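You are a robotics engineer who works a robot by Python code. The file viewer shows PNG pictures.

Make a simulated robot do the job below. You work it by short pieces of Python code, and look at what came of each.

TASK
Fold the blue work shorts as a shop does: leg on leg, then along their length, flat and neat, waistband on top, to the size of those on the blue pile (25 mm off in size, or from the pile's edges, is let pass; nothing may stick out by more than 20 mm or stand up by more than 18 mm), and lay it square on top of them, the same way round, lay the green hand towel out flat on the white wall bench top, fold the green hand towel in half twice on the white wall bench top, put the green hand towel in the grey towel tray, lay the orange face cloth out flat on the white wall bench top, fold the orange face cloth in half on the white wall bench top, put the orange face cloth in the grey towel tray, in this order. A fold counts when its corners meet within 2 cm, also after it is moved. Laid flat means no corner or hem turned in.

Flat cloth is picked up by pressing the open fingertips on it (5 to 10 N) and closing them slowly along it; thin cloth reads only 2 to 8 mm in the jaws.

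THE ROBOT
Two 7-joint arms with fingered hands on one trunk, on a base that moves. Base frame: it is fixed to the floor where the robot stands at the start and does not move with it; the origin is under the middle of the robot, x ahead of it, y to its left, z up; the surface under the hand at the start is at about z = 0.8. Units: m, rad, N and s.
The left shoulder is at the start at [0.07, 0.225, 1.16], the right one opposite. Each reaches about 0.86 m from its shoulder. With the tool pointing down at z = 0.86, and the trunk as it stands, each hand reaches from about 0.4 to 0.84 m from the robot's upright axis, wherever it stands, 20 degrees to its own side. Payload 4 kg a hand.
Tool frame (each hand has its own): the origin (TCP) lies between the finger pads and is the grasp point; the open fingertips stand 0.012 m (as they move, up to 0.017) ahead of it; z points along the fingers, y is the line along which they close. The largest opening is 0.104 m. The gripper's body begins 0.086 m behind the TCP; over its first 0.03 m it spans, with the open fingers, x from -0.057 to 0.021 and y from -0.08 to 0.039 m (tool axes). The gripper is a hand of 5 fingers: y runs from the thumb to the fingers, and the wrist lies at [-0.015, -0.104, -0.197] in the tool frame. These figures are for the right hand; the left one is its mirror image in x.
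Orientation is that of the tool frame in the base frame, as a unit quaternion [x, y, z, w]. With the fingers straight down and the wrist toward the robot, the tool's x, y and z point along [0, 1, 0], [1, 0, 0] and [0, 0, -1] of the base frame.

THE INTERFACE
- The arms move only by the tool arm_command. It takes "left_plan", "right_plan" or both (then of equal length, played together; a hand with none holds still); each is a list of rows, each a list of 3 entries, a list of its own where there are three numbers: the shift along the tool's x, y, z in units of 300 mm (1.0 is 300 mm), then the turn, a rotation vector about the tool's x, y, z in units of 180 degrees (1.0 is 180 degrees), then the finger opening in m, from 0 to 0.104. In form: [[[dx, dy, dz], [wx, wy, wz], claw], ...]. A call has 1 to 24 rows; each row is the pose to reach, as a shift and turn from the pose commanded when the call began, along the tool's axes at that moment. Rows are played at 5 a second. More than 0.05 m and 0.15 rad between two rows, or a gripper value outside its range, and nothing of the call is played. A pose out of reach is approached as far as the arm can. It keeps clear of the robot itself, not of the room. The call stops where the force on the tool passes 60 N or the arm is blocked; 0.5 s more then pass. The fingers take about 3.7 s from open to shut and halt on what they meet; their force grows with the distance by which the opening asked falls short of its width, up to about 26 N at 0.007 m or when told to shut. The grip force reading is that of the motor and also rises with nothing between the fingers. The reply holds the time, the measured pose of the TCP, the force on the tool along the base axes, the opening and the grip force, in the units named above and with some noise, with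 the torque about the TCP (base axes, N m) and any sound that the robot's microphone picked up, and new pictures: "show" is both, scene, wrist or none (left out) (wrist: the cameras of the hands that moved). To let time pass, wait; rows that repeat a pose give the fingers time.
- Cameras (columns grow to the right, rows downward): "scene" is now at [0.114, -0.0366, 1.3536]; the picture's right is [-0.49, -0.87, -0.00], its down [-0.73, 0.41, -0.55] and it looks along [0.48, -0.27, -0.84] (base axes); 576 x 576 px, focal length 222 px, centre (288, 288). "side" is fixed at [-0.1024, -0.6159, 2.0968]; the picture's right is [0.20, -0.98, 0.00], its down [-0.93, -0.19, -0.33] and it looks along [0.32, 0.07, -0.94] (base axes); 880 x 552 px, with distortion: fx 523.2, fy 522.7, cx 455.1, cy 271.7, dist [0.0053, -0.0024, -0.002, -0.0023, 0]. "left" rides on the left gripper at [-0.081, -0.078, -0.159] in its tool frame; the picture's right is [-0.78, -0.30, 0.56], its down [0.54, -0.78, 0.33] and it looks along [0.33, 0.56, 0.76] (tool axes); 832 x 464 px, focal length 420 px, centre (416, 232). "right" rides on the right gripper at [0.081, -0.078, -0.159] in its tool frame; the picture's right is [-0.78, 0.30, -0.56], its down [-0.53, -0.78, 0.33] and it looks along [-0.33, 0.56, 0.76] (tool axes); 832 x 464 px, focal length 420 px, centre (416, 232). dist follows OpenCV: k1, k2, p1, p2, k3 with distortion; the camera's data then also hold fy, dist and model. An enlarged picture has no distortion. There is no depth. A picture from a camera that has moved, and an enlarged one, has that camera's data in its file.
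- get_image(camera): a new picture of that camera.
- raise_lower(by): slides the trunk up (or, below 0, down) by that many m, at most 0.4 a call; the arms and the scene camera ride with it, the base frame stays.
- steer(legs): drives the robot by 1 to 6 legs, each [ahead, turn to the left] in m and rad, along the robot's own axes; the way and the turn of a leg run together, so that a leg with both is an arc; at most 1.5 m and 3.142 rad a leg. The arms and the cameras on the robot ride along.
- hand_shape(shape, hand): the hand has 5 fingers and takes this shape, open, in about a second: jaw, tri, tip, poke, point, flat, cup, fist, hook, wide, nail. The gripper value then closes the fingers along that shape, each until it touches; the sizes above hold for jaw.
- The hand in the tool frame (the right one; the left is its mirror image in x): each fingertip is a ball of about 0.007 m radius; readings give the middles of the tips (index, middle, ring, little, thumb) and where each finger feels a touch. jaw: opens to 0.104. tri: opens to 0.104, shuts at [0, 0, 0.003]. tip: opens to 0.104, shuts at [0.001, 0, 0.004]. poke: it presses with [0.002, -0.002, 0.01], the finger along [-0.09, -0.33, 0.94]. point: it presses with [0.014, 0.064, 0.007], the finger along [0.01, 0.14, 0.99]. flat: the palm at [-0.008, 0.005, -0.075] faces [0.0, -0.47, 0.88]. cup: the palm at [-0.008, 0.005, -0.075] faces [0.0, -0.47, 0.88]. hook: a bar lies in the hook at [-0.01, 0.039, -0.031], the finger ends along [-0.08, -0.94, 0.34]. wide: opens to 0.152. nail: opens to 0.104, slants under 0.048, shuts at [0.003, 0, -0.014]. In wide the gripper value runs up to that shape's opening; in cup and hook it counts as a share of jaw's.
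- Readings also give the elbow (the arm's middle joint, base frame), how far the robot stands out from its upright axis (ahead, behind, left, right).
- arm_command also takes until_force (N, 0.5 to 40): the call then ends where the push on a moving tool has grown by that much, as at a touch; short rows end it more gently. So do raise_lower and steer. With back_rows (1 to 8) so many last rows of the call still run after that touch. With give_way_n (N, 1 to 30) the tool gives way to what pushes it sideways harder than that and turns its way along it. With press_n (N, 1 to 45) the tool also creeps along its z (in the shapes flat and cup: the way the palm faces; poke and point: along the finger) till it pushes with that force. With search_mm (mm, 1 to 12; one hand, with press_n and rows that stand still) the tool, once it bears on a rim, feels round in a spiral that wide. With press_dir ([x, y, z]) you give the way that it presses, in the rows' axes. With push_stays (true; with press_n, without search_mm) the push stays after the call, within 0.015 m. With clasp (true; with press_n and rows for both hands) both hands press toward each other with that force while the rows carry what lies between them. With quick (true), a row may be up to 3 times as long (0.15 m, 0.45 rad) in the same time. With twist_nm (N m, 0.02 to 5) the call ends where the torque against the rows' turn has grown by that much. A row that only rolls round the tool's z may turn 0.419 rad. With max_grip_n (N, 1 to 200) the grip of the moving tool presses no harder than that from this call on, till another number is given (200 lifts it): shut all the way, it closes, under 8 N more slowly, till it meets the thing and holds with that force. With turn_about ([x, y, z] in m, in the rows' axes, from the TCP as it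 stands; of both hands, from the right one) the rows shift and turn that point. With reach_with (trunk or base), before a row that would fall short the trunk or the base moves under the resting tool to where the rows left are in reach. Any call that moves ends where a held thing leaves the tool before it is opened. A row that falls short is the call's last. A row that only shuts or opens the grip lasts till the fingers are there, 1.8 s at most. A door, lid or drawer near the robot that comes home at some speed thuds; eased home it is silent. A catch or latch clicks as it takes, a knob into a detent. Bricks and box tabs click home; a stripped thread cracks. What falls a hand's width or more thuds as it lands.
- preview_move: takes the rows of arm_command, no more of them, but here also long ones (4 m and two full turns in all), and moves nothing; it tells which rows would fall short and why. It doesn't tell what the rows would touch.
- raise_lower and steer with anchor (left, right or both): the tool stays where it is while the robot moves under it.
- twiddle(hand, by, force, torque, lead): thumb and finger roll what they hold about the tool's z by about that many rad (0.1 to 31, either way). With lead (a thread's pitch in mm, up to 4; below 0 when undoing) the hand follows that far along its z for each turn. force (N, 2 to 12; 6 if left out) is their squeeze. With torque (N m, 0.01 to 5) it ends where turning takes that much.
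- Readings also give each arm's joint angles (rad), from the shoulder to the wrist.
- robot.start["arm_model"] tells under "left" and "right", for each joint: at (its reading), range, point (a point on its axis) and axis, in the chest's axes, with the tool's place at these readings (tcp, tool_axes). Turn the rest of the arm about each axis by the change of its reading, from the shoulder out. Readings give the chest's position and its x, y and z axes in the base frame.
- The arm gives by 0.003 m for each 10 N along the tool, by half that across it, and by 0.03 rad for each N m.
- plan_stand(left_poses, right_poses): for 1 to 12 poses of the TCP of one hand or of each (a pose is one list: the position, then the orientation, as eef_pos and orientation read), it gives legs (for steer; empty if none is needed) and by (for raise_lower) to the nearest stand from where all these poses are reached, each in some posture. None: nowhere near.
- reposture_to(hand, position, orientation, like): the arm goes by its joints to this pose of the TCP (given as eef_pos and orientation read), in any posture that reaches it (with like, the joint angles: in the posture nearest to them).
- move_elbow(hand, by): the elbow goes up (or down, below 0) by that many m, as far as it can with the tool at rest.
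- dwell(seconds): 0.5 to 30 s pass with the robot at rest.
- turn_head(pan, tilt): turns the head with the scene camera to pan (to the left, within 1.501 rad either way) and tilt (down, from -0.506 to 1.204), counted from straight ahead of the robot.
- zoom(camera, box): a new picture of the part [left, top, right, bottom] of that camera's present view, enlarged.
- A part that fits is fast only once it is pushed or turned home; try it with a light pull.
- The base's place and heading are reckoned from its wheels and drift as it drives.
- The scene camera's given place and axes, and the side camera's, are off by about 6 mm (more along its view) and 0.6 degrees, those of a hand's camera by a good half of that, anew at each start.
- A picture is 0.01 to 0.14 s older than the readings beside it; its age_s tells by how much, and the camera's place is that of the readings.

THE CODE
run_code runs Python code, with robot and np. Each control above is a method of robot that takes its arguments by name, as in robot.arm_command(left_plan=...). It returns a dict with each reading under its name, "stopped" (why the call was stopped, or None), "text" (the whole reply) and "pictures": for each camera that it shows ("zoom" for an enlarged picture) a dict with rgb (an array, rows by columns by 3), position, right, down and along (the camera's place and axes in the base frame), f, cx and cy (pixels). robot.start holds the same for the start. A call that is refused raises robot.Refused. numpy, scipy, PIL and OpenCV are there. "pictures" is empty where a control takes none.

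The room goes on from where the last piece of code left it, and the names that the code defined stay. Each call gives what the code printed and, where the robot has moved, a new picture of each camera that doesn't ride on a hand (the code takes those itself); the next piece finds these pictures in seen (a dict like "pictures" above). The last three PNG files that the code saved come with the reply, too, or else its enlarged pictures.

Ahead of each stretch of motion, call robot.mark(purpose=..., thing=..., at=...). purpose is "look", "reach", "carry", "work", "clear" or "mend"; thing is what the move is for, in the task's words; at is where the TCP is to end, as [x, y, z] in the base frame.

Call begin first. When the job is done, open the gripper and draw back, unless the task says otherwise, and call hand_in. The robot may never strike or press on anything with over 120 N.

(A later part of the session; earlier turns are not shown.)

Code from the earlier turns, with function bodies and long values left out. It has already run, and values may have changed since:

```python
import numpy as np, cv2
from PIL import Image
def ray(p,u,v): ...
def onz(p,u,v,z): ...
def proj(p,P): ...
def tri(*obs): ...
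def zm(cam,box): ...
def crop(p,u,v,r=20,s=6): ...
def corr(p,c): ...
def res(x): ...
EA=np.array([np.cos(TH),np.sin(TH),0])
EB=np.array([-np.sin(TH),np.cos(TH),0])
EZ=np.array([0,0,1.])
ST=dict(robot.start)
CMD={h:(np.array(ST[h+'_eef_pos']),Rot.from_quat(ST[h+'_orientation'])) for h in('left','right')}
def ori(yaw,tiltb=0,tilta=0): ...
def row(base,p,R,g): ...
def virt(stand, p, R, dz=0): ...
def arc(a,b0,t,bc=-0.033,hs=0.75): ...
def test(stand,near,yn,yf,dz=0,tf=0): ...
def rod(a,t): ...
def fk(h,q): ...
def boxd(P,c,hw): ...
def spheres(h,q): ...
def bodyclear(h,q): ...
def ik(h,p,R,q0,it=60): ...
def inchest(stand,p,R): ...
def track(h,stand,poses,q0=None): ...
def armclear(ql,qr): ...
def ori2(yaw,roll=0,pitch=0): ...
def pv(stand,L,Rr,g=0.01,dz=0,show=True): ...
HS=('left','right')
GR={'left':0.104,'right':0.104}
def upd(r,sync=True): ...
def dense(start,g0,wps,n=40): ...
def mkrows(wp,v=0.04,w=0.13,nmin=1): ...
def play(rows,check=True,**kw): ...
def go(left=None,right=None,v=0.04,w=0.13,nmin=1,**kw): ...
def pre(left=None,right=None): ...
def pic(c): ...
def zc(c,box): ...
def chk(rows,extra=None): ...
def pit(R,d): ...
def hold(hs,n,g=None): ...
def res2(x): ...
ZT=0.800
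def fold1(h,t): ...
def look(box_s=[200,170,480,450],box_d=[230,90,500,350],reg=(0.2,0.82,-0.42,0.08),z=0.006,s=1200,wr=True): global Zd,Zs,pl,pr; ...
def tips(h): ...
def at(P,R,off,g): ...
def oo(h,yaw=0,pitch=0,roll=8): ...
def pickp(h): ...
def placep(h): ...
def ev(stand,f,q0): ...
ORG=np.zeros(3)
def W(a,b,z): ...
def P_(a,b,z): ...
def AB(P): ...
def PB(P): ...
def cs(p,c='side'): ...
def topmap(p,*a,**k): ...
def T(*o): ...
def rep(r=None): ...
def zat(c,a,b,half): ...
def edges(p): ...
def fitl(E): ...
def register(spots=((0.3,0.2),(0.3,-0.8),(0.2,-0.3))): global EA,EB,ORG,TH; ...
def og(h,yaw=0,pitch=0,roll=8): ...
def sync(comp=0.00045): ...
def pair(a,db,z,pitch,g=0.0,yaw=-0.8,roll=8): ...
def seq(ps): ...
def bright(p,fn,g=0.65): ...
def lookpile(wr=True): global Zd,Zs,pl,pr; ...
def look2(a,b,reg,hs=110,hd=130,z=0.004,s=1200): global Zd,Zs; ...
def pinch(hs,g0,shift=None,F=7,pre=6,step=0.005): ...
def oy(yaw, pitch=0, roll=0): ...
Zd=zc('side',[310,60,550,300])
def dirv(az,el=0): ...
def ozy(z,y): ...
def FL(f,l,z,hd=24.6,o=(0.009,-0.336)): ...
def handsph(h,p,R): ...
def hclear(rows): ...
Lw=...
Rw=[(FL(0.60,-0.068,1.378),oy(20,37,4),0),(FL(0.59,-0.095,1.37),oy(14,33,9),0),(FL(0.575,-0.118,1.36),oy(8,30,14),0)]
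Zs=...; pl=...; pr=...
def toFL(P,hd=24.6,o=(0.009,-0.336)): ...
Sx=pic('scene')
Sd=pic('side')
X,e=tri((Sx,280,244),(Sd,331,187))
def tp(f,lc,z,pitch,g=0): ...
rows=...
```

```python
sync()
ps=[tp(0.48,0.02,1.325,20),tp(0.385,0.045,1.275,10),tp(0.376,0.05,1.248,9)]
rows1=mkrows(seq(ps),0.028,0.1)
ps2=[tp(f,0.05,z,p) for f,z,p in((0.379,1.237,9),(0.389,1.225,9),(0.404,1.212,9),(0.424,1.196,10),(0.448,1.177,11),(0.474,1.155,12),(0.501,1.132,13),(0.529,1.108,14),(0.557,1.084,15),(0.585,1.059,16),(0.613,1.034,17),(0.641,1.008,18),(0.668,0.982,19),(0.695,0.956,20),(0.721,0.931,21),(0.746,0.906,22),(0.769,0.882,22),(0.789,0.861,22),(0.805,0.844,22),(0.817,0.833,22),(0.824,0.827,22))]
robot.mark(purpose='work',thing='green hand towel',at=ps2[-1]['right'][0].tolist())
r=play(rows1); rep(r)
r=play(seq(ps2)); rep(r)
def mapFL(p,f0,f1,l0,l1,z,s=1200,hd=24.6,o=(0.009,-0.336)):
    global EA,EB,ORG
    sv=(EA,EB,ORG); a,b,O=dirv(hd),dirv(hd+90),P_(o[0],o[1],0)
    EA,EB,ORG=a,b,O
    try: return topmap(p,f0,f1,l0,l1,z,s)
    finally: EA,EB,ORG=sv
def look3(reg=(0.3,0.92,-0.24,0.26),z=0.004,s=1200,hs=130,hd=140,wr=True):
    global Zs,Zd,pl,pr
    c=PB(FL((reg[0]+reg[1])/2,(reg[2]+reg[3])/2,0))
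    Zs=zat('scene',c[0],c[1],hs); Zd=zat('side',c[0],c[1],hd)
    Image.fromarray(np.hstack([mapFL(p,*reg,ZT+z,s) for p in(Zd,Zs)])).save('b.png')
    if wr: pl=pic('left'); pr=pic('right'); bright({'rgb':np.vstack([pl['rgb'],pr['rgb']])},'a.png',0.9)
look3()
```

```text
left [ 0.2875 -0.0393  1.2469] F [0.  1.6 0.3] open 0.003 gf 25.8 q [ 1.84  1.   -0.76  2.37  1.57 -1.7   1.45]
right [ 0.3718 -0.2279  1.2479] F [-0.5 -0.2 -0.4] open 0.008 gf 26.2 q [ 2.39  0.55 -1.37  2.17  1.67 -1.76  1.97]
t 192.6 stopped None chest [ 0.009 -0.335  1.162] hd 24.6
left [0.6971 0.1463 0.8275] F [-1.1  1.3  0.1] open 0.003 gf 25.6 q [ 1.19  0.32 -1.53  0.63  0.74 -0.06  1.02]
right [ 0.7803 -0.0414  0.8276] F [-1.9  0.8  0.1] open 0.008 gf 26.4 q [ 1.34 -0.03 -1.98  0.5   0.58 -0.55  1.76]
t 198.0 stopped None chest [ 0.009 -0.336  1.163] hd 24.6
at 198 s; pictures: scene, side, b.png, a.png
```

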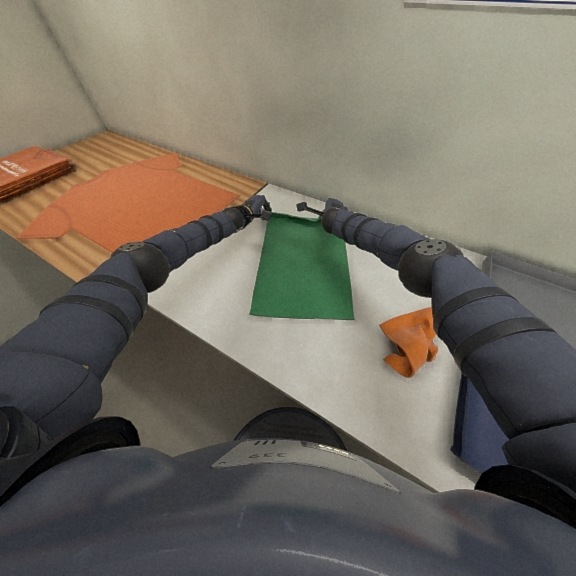

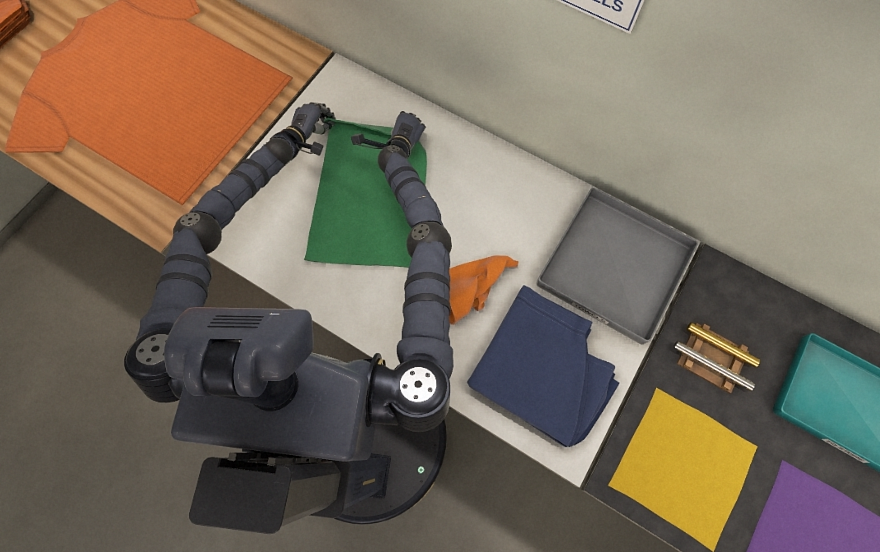

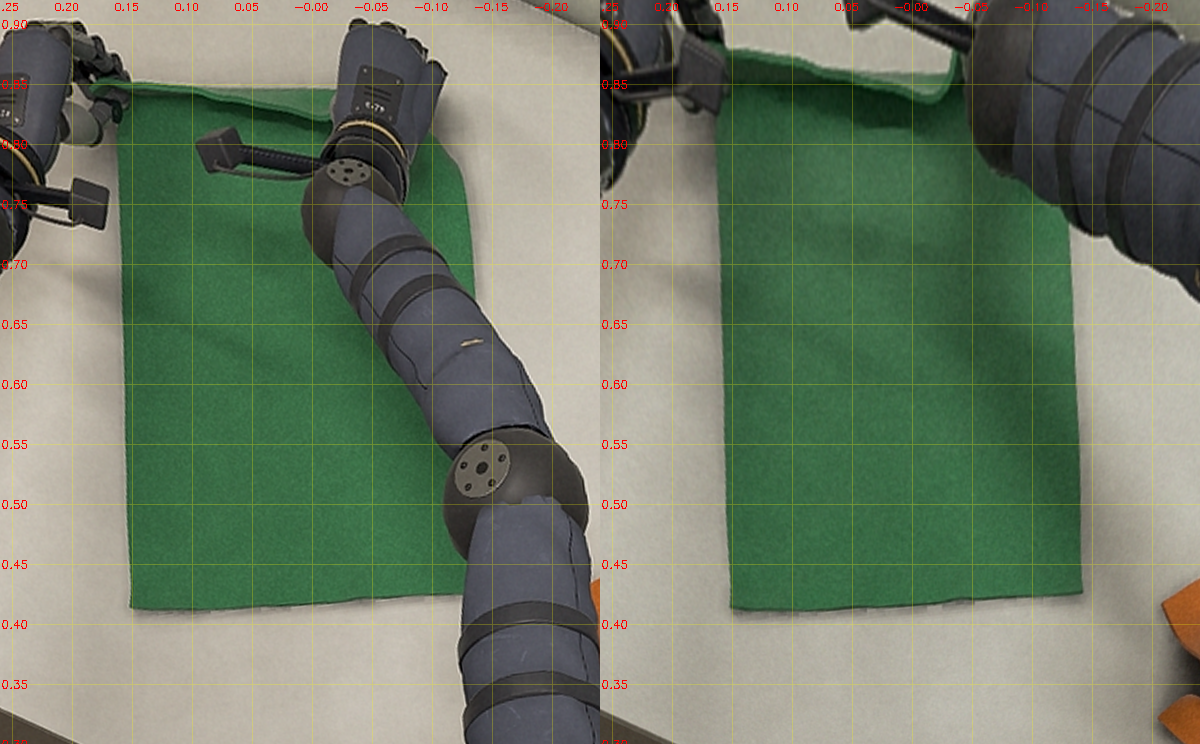

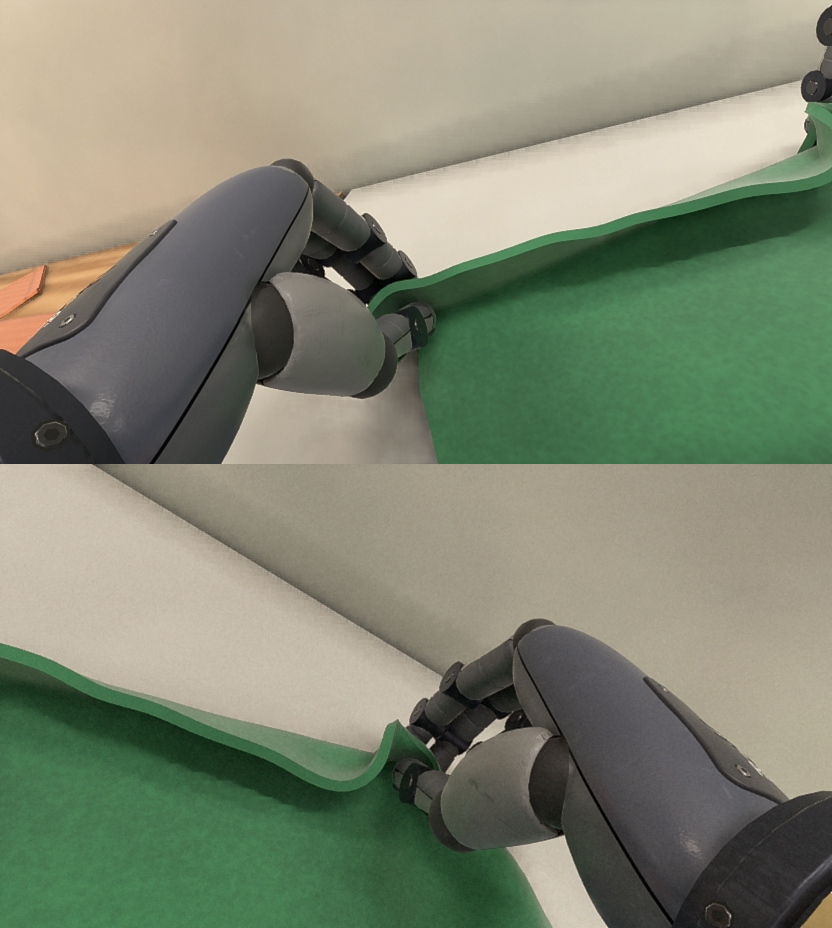

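```python
sync(); GR['left']=0.003;GR['right']=0.006
ps=[tp(0.828,0.05,0.829,21,0.012),tp(0.833,0.05,0.833,21,0.022),tp(0.838,0.05,0.838,21,0.032),tp(0.842,0.05,0.846,21,0.042),tp(0.845,0.05,0.86,21,0.05),tp(0.843,0.05,0.88,21,0.055),tp(0.832,0.05,0.905,20,0.058)]
robot.mark(purpose='clear',thing='green hand towel',at=FL(0.65,-0.12,0.96).tolist())
r=play(seq(ps)); rep(r); look3()
```

```text
left [0.702  0.1492 0.9042] F [0.4 1.8 0.9] open 0.0574 gf 0.3 q [ 1.45  0.39 -1.87  0.81  0.91 -0.14  1.21]
right [ 0.7873 -0.0375  0.9042] F [-0.4  0.  -0.4] open 0.0597 gf 0.0 q [ 1.47  0.04 -1.86  0.65  0.74 -0.67  1.55]
t 200.5 stopped None chest [ 0.01  -0.335  1.162] hd 24.6
at 201 s; pictures: scene, side, b.png, a.png
```

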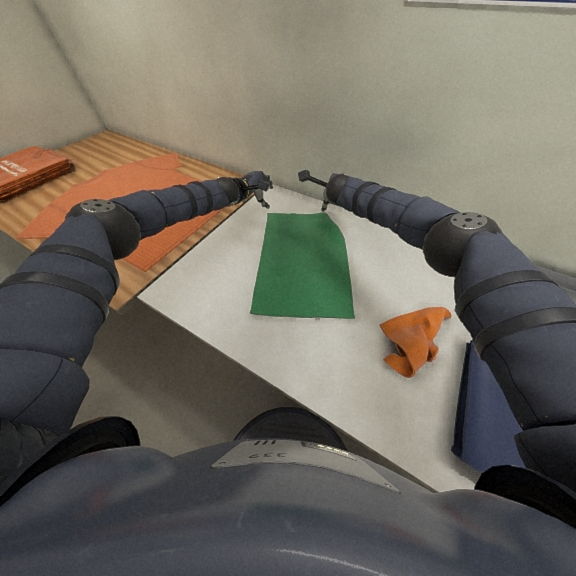

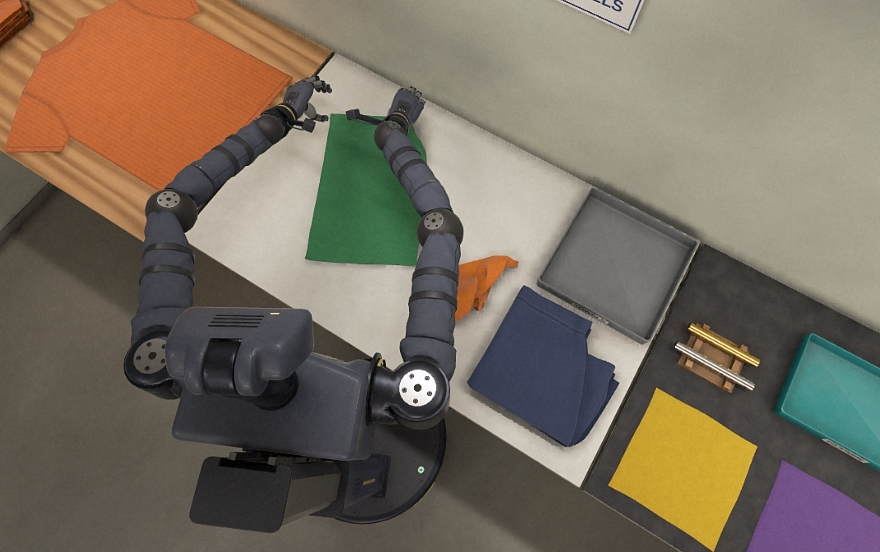

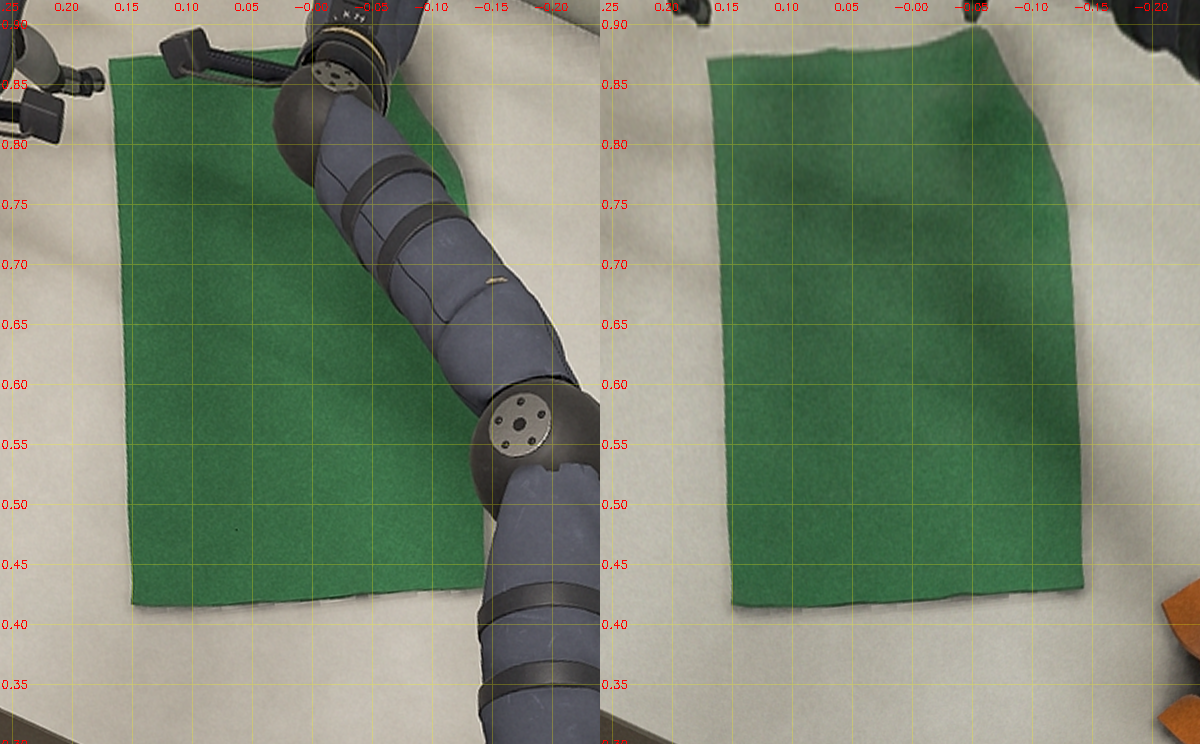

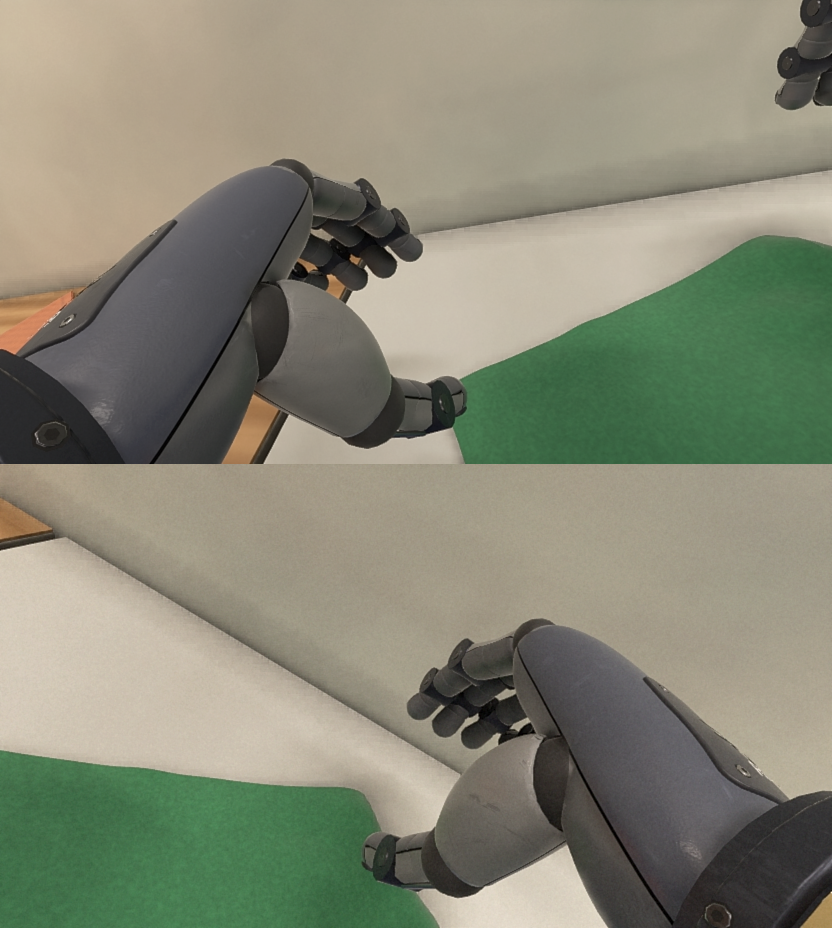

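```python
sync()
Rd=pit(oy(25,0,-2),-1.0)
robot.mark(purpose='mend',thing='green hand towel',at=FL(0.56,0.21,0.815).tolist())
r=go([(FL(0.66,0.135,0.88),Rd,0.09),(FL(0.615,0.122,0.818),Rd,0.10)],[(FL(0.76,-0.10,0.93),oy(20,10,6),0.06),(FL(0.72,-0.13,0.94),oy(25,5,5),0.06)],v=0.04)
r=play(hold(['left'],5),press_n=5); rep(r)
sync(); p,R=CMD['left']; d=-0.048*dirv(24.6)+0.088*dirv(114.6)
rows={'left':[(p+d*s,R,0.10) for s in(0.05,0.14,0.27,0.42,0.58,0.73,0.86,0.95,1.0)]}
r=play(rows,press_n=5); rep(r); look3(reg=(0.3,0.92,-0.2,0.3))
```

```text
left [0.5172 0.0314 0.8139] F [-1.1  0.5  4.9] open 0.0969 gf 0.1 q [ 1.48  0.57 -1.92  1.62  0.74 -0.94  1.48]
right [ 0.7171 -0.1538  0.9411] F [-0.4 -1.   0.9] open 0.0612 gf 0.1 q [ 1.64  0.49 -1.81  1.3   1.1  -0.87  1.08]
t 203.6 stopped None chest [ 0.009 -0.336  1.162] hd 24.6
left [0.4385 0.0897 0.8134] F [ 2.5 -1.6  6.6] open 0.0908 gf 0.0 q [ 1.48  0.86 -1.94  1.84  0.66 -0.9   1.44]
right [ 0.7174 -0.1545  0.9409] F [-0.5 -1.3  0.5] open 0.0612 gf 0.1 q [ 1.64  0.5  -1.81  1.3   1.1  -0.87  1.08]
t 205.9 stopped None chest [ 0.009 -0.336  1.162] hd 24.6
at 207 s; pictures: scene, side, b.png, a.png
```

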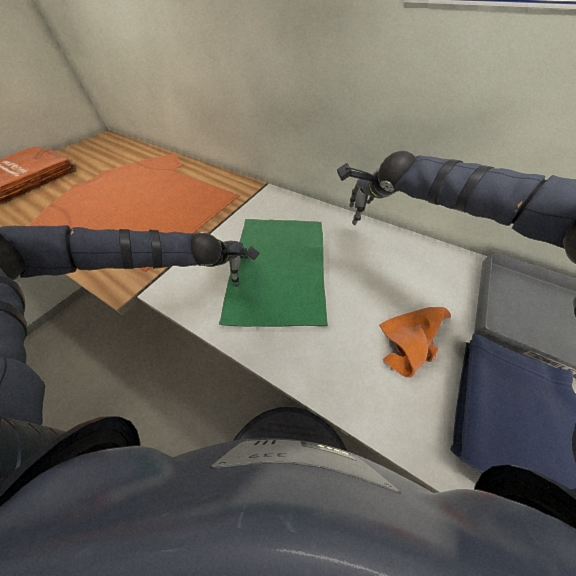

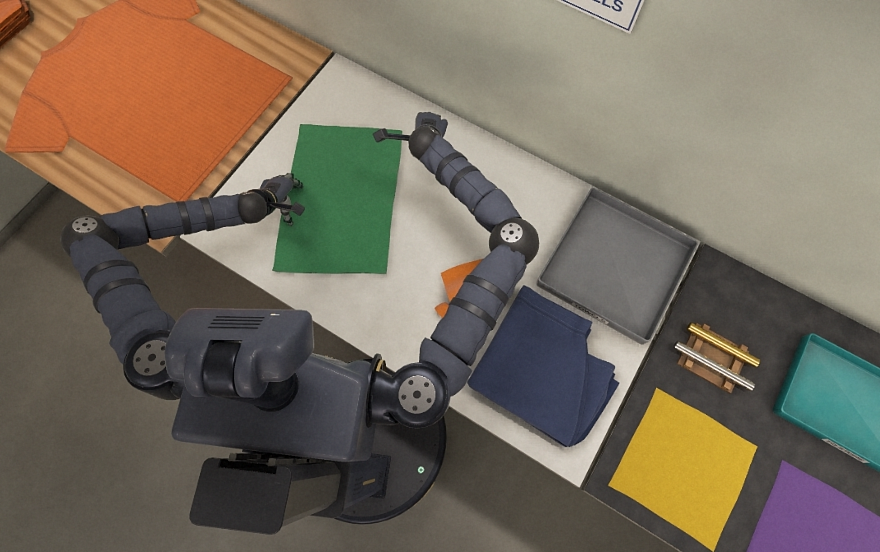

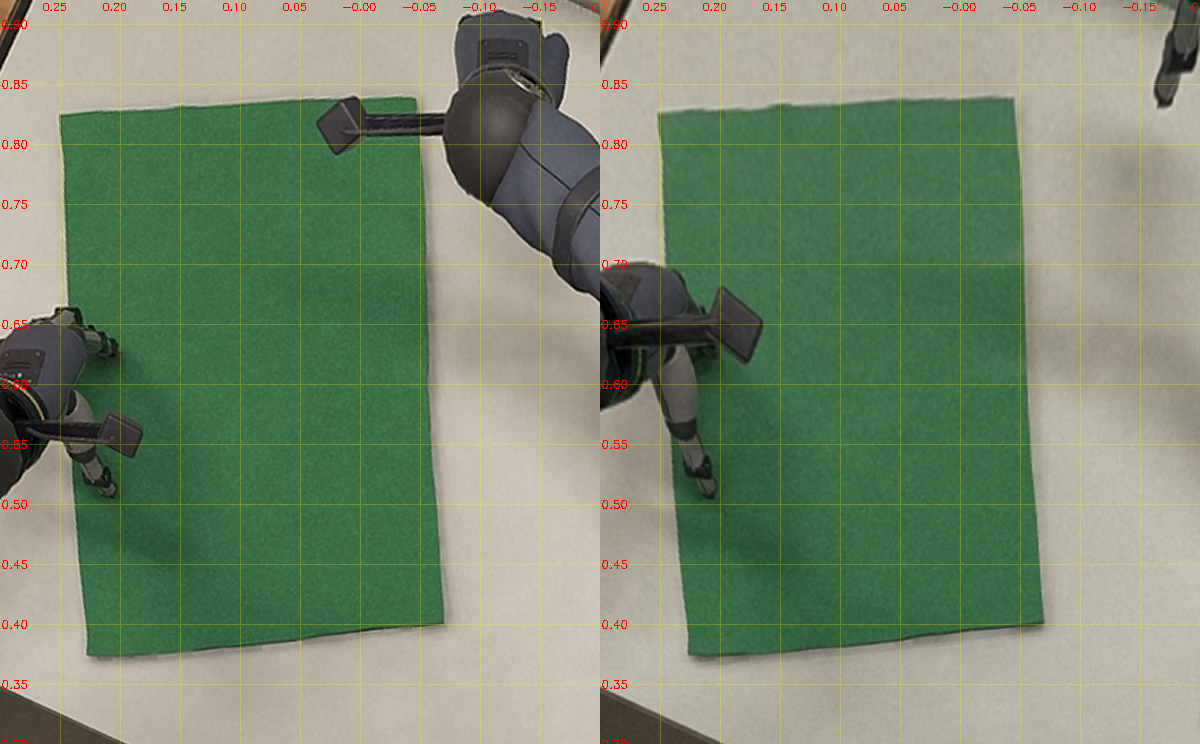

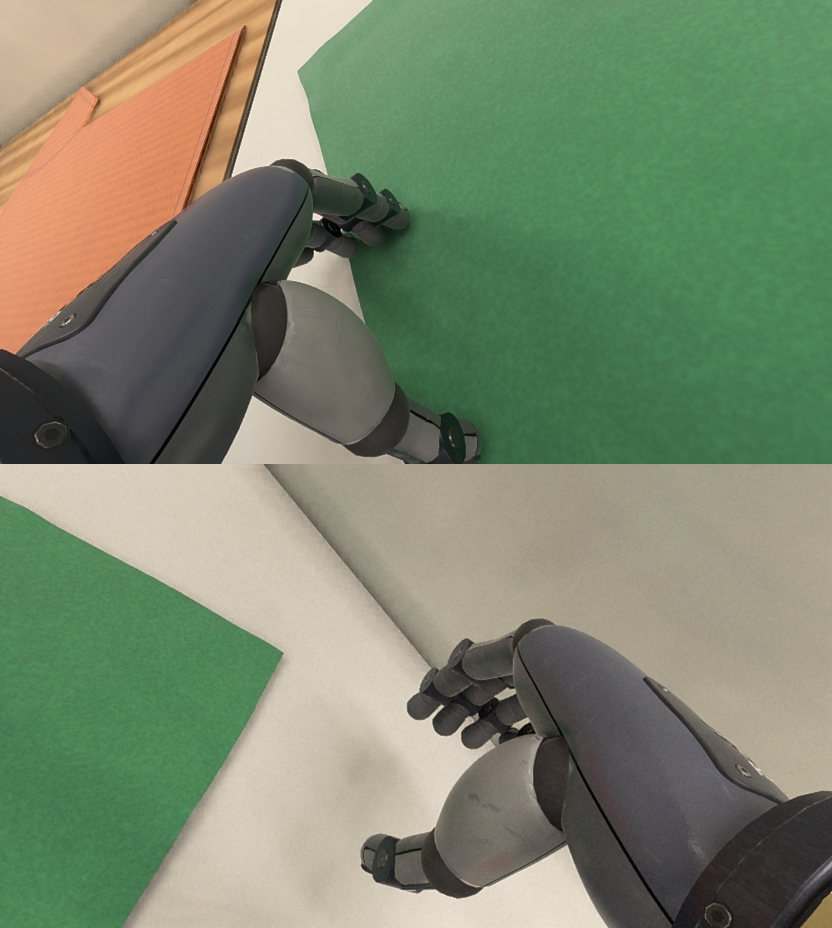

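```python
sync(); p,R=CMD['left']
RLt=pit(oy(27.5,0,-4),-2.5); RRt=pit(oy(27.5,0,4),-2.5)
robot.mark(purpose='clear',thing='green hand towel',at=FL(0.60,0.21,0.93).tolist())
r=go([(p+W(0,0,0.04),R,0.095),(FL(0.595,0.21,0.93),RLt,0.064)],[(FL(0.67,-0.08,0.94),oy(26,2,4),0.062),(FL(0.62,-0.035,0.93),RRt,0.064)],v=0.03,nmin=6)
r=upd(robot.dwell(seconds=2.0)); rep(r)
def cmask(im,col):
    f=im.astype(int)
    if col=='green': return (f[...,1]>f[...,0]+22)&(f[...,1]>f[...,2]+12)
    return (f[...,0]>f[...,1]+45)&(f[...,1]>f[...,2]+15)
look3(reg=(0.3,0.92,-0.15,0.35),wr=False)
```

```text
left [0.4613 0.1044 0.9295] F [-0.4  1.2 -1.7] open 0.0642 gf 0.0 q [ 1.7   0.9  -1.87  1.87  0.94 -1.01  1.29]
right [ 0.5879 -0.11    0.9301] F [ 1.1 -0.7  0. ] open 0.0654 gf 0.1 q [ 1.68  0.42 -1.84  1.63  0.98 -1.07  1.41]
t 211.2 stopped None chest [ 0.01  -0.336  1.161] hd 24.6
at 211 s; pictures: scene, side, b.png
```

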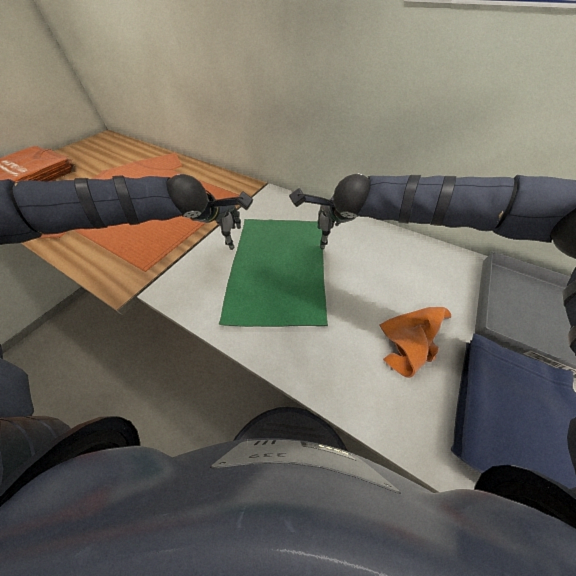

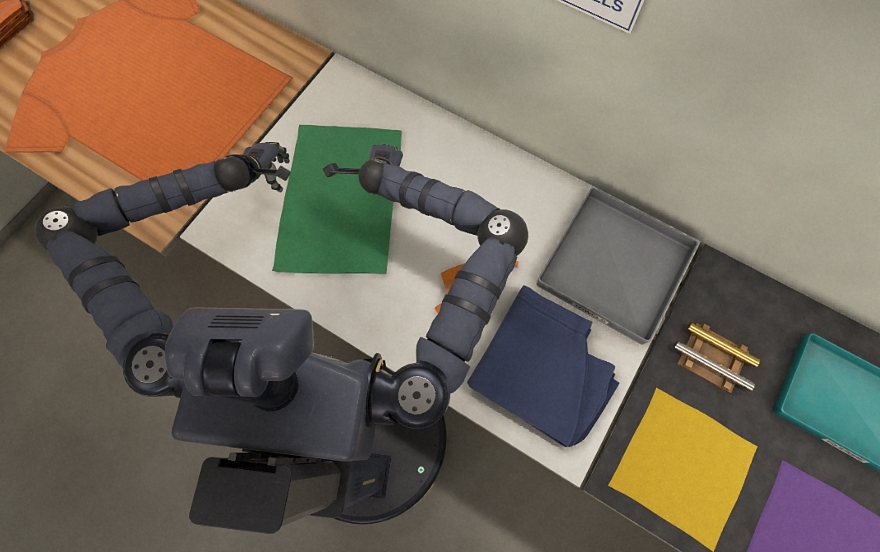

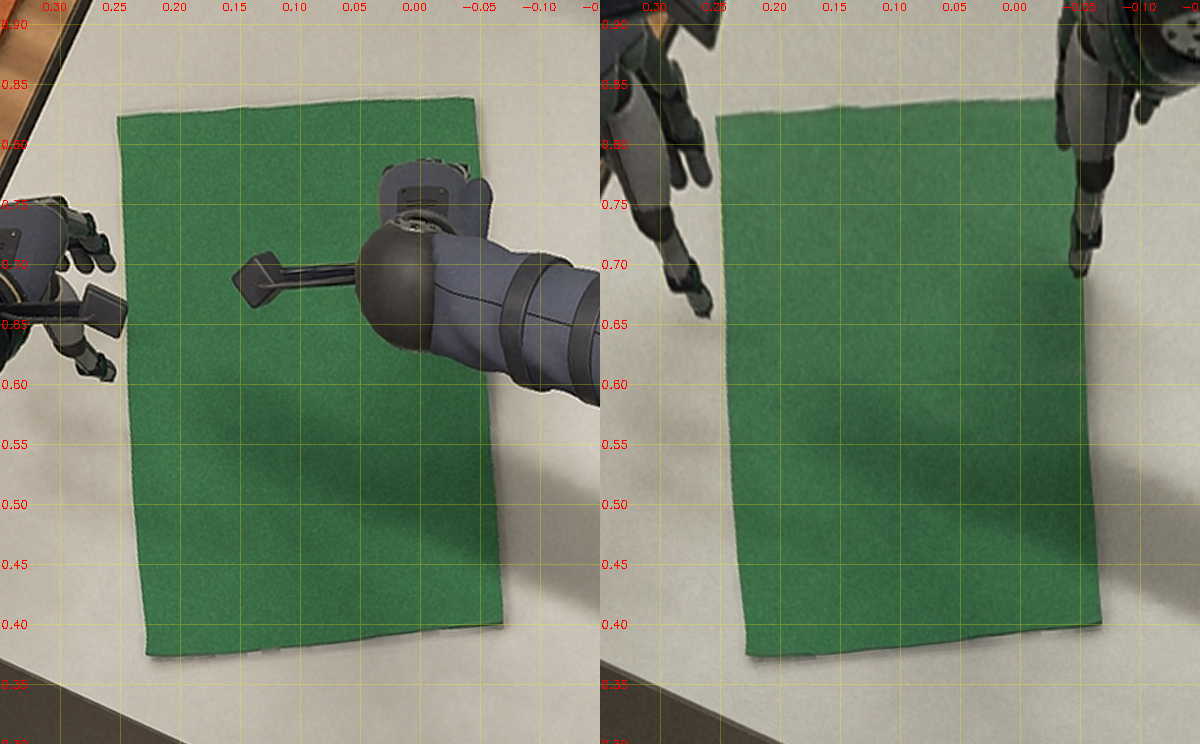

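```python
import inspect
sync()
```

```text
at 211 s; pictures: none, as the robot has not moved
```

```python
look3(reg=(0.3,0.92,-0.24,0.40))
S=pic('side'); C=pic('scene')
Image.fromarray(S['rgb']).save('c.png')
rep()
```

```text
left [0.4613 0.1044 0.9295] F [-0.4  1.2 -1.7] open 0.0642 gf 0.0 q [ 1.7   0.9  -1.87  1.87  0.94 -1.01  1.29]
right [ 0.5879 -0.11    0.9301] F [ 1.1 -0.7  0. ] open 0.0654 gf 0.1 q [ 1.68  0.42 -1.84  1.63  0.98 -1.07  1.41]
t 211.2 stopped None chest [ 0.01  -0.336  1.161] hd 24.6
at 211 s; pictures: b.png, a.png, c.png
```

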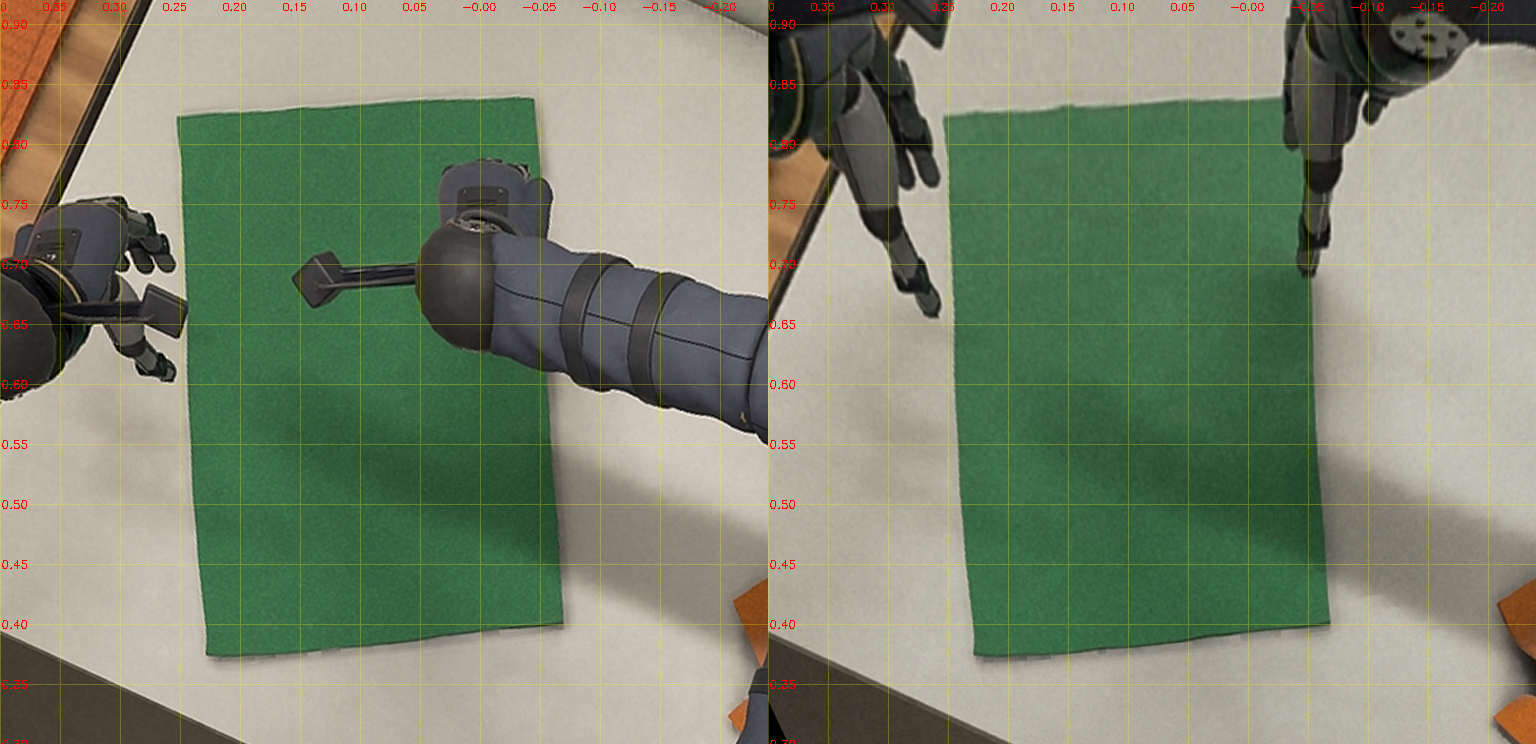

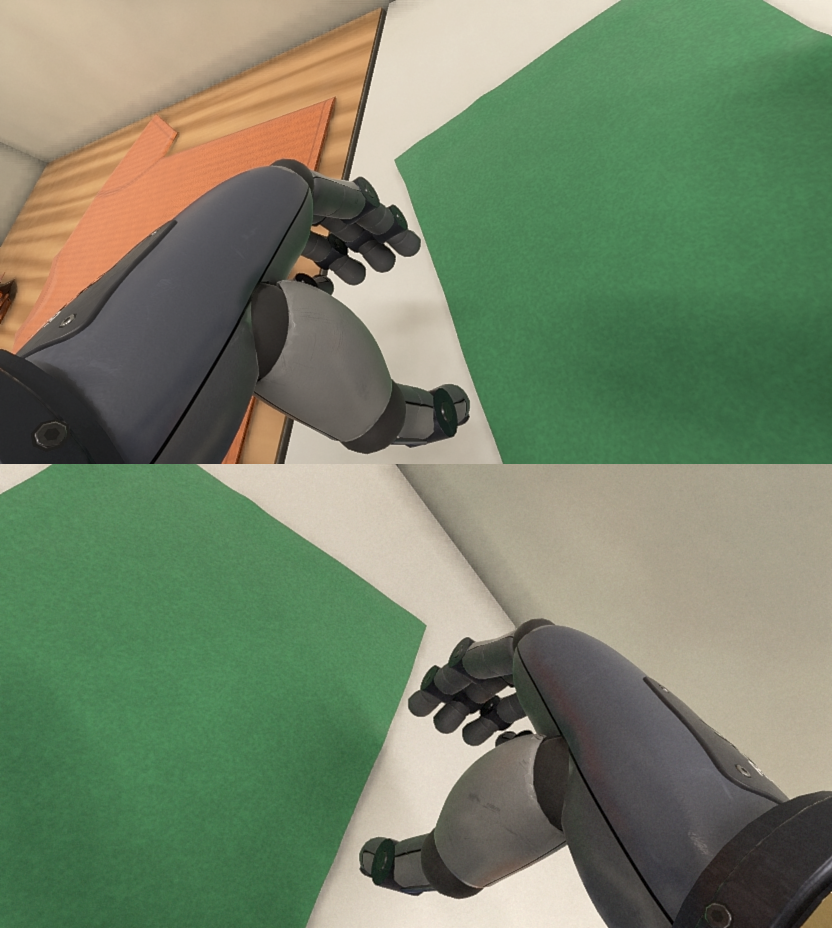

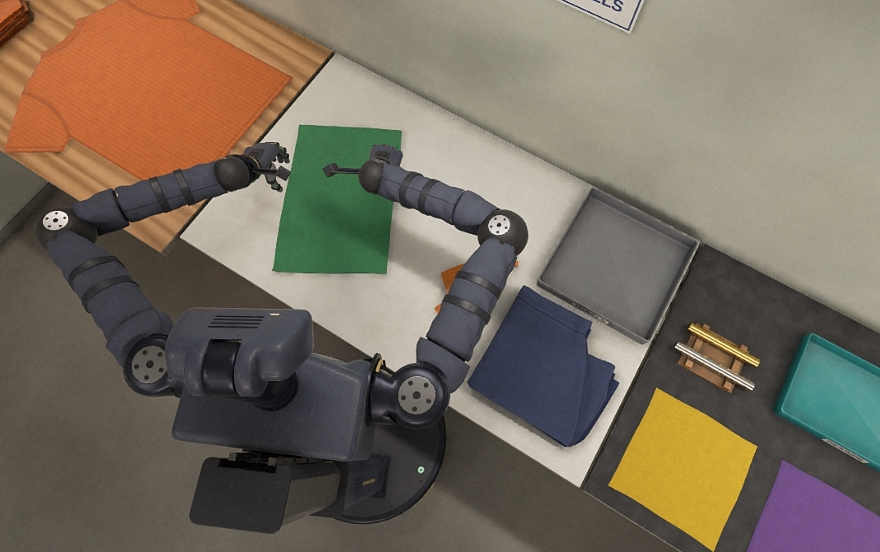

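```python
RL1=pit(oy(28.2,0,-5),-3); RR1=pit(oy(28.2,0,5),-3)
pL=FL(0.601,0.205,0.819); pR=FL(0.617,-0.020,0.819)
rows=mkrows({'left':[(pL+EZ*0.03,RL1,0.06),(pL,RL1,0.06)],'right':[(pR+EZ*0.03,RR1,0.06),(pR,RR1,0.06)]},v=0.025)
print(hclear(rows))
robot.mark(purpose='reach',thing='green hand towel',at=[float(x) for x in pR])
r=play(rows)
robot.mark(purpose='work',thing='green hand towel',at=[float(x) for x in pR-EZ*0.005])
r=pinch(HS,0.06,F=9)
print({h:toFL(ST[h+'_eef_pos']).round(4) for h in HS})
look3(reg=(0.3,0.92,-0.24,0.40))
```

```text
[0.044 0.038 0.033 0.033 0.033]
pressed {'left': 9.8, 'right': 7.9} {'left': 0.8153, 'right': 0.8153}
left [0.472  0.0993 0.8126] F [2.3 1.4 9.5] open 0.0148 gf 26.3 q [ 1.44  0.81 -1.9   1.73  0.64 -0.85  1.49]
right [ 0.5784 -0.0956  0.8129] F [0.7 0.9 9.9] open 0.0125 gf 25.8 q [ 1.46  0.34 -1.92  1.51  0.7  -0.94  1.58]
t 221.2 stopped None chest [ 0.008 -0.337  1.163] hd 24.6
[]
{'left': array([0.6022, 0.2031, 0.8126]), 'right': array([ 0.6178, -0.0184,  0.8129])}
at 221 s; pictures: scene, side, b.png, a.png
```

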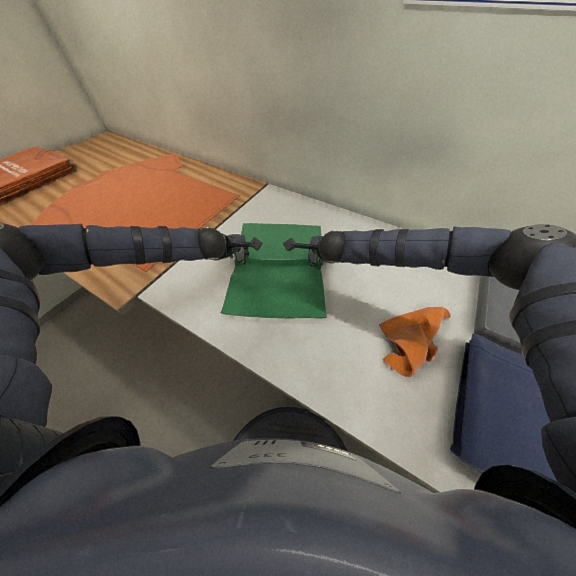

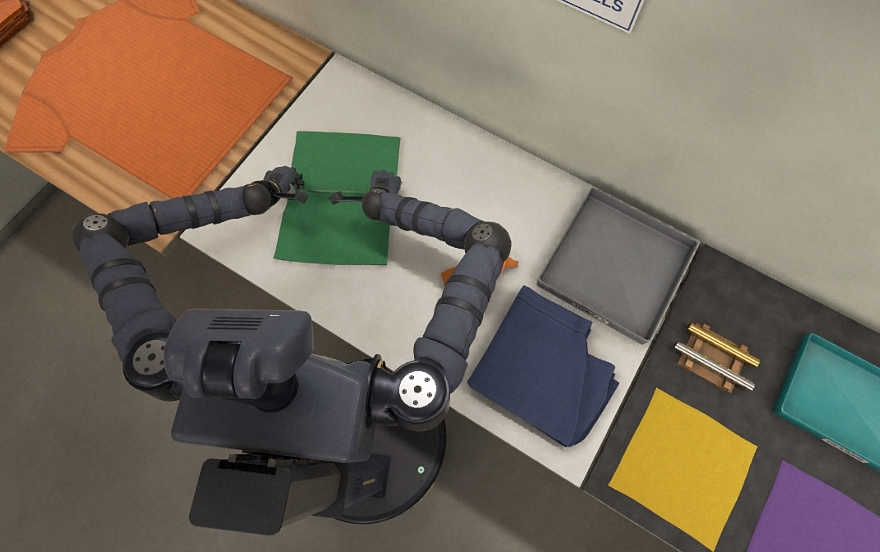

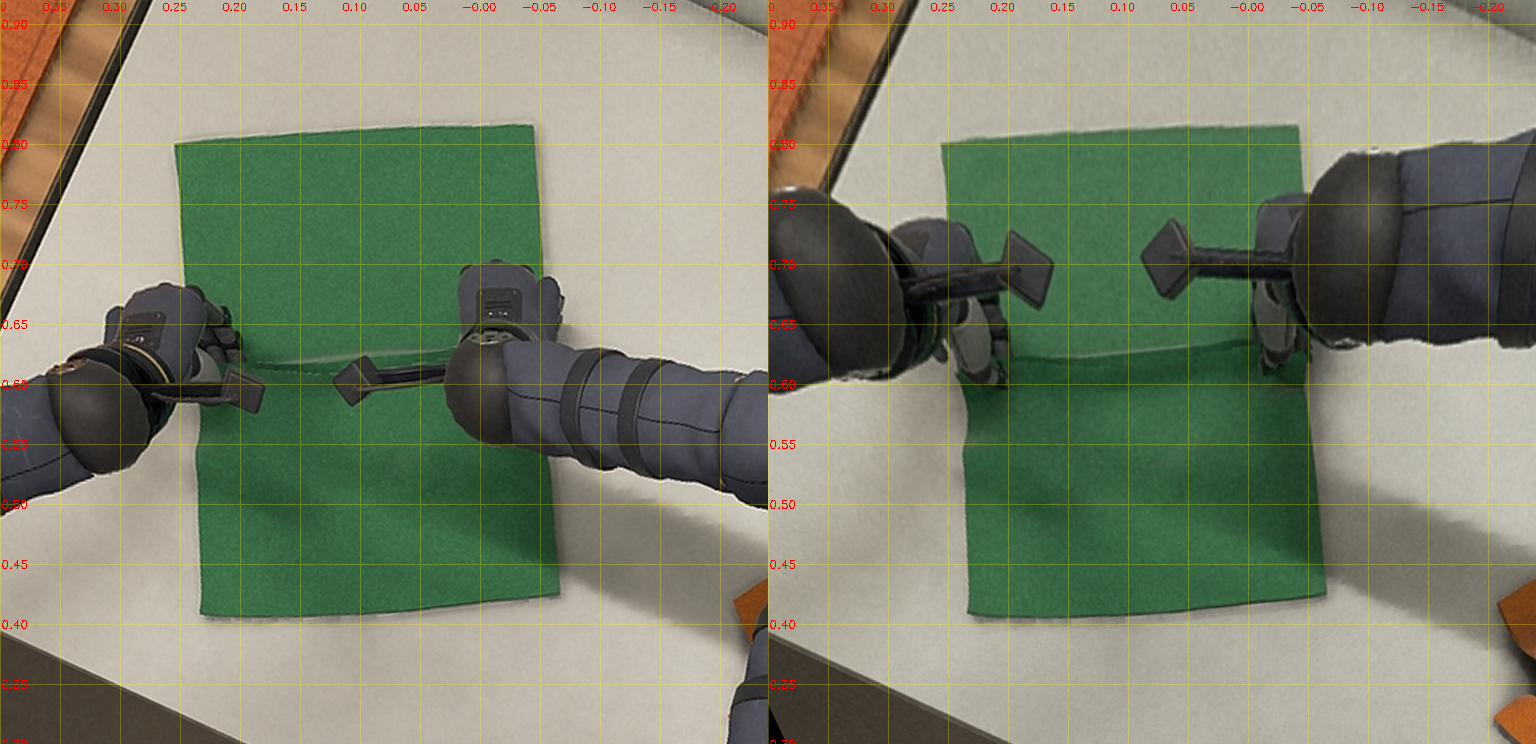

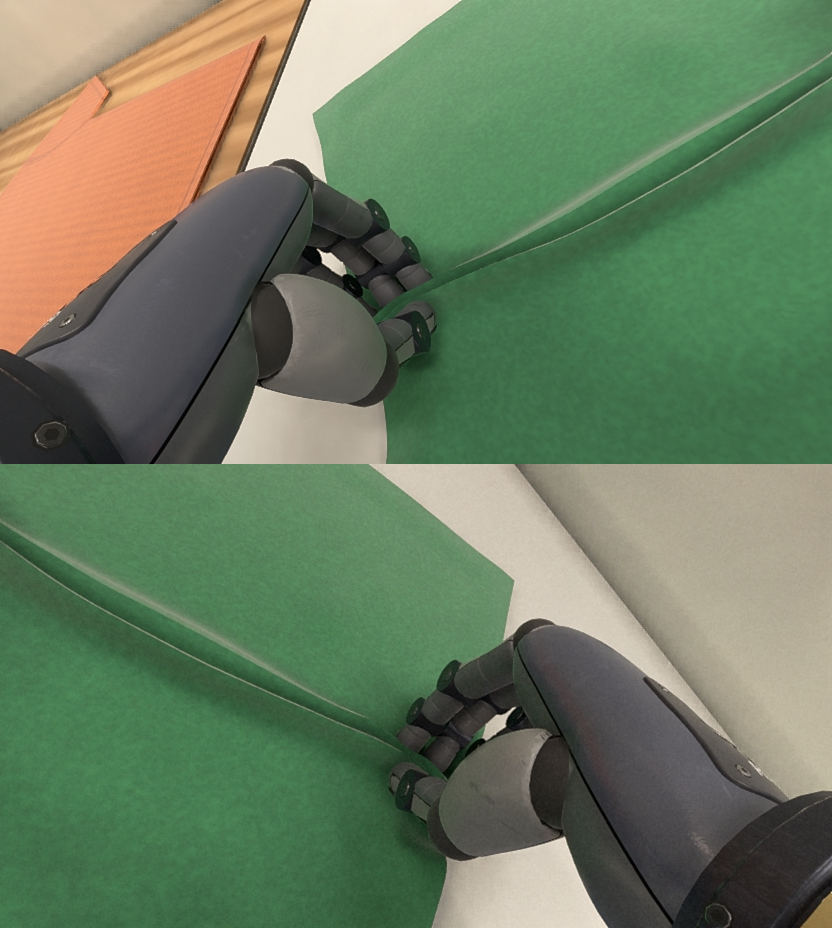

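```python
sync()
def pair(f,z,pitch,g=0.0,lc=0.0925,half=0.111,yaw=28.2,roll=5):
    c=FL(f,lc,z); e=dirv(yaw+90)
    return {'left':(c+e*half,pit(oy(yaw,pitch,-roll),0),g),'right':(c-e*half,pit(oy(yaw,pitch,roll),0),g)}
print({h:toFL(CMD[h][0]).round(4) for h in HS}, toFL(pair(0.61,0.81,0)['left'][0]).round(4),toFL(pair(0.61,0.81,0)['right'][0]).round(4))
A=seq([pair(0.61,0.85,-2),pair(0.65,0.96,3),pair(0.70,1.06,8),pair(0.68,1.02,8),pair(0.58,0.92,15),pair(0.48,0.84,25),pair(0.45,0.825,28)])
print(chk(A)); print(hclear(A))
B=seq([pair(0.61,0.85,-2),pair(0.53,0.96,0),pair(0.43,1.06,0),pair(0.45,1.02,0),pair(0.55,0.92,-5),pair(0.65,0.84,-15),pair(0.68,0.825,-20)])
print(chk(B)); print(hclear(B))
```

```text
{'left': array([0.6022, 0.2031, 0.8083]), 'right': array([ 0.6178, -0.0184,  0.8084])} [0.603  0.2033 0.81  ] [ 0.617  -0.0183  0.81  ]
every row is in reach
[0.03 0.03 0.03 0.03 0.03 0.03 0.03]
every row is in reach
[0.03 0.03 0.03 0.03 0.03 0.03 0.03]
at 221 s; pictures: scene, side
```

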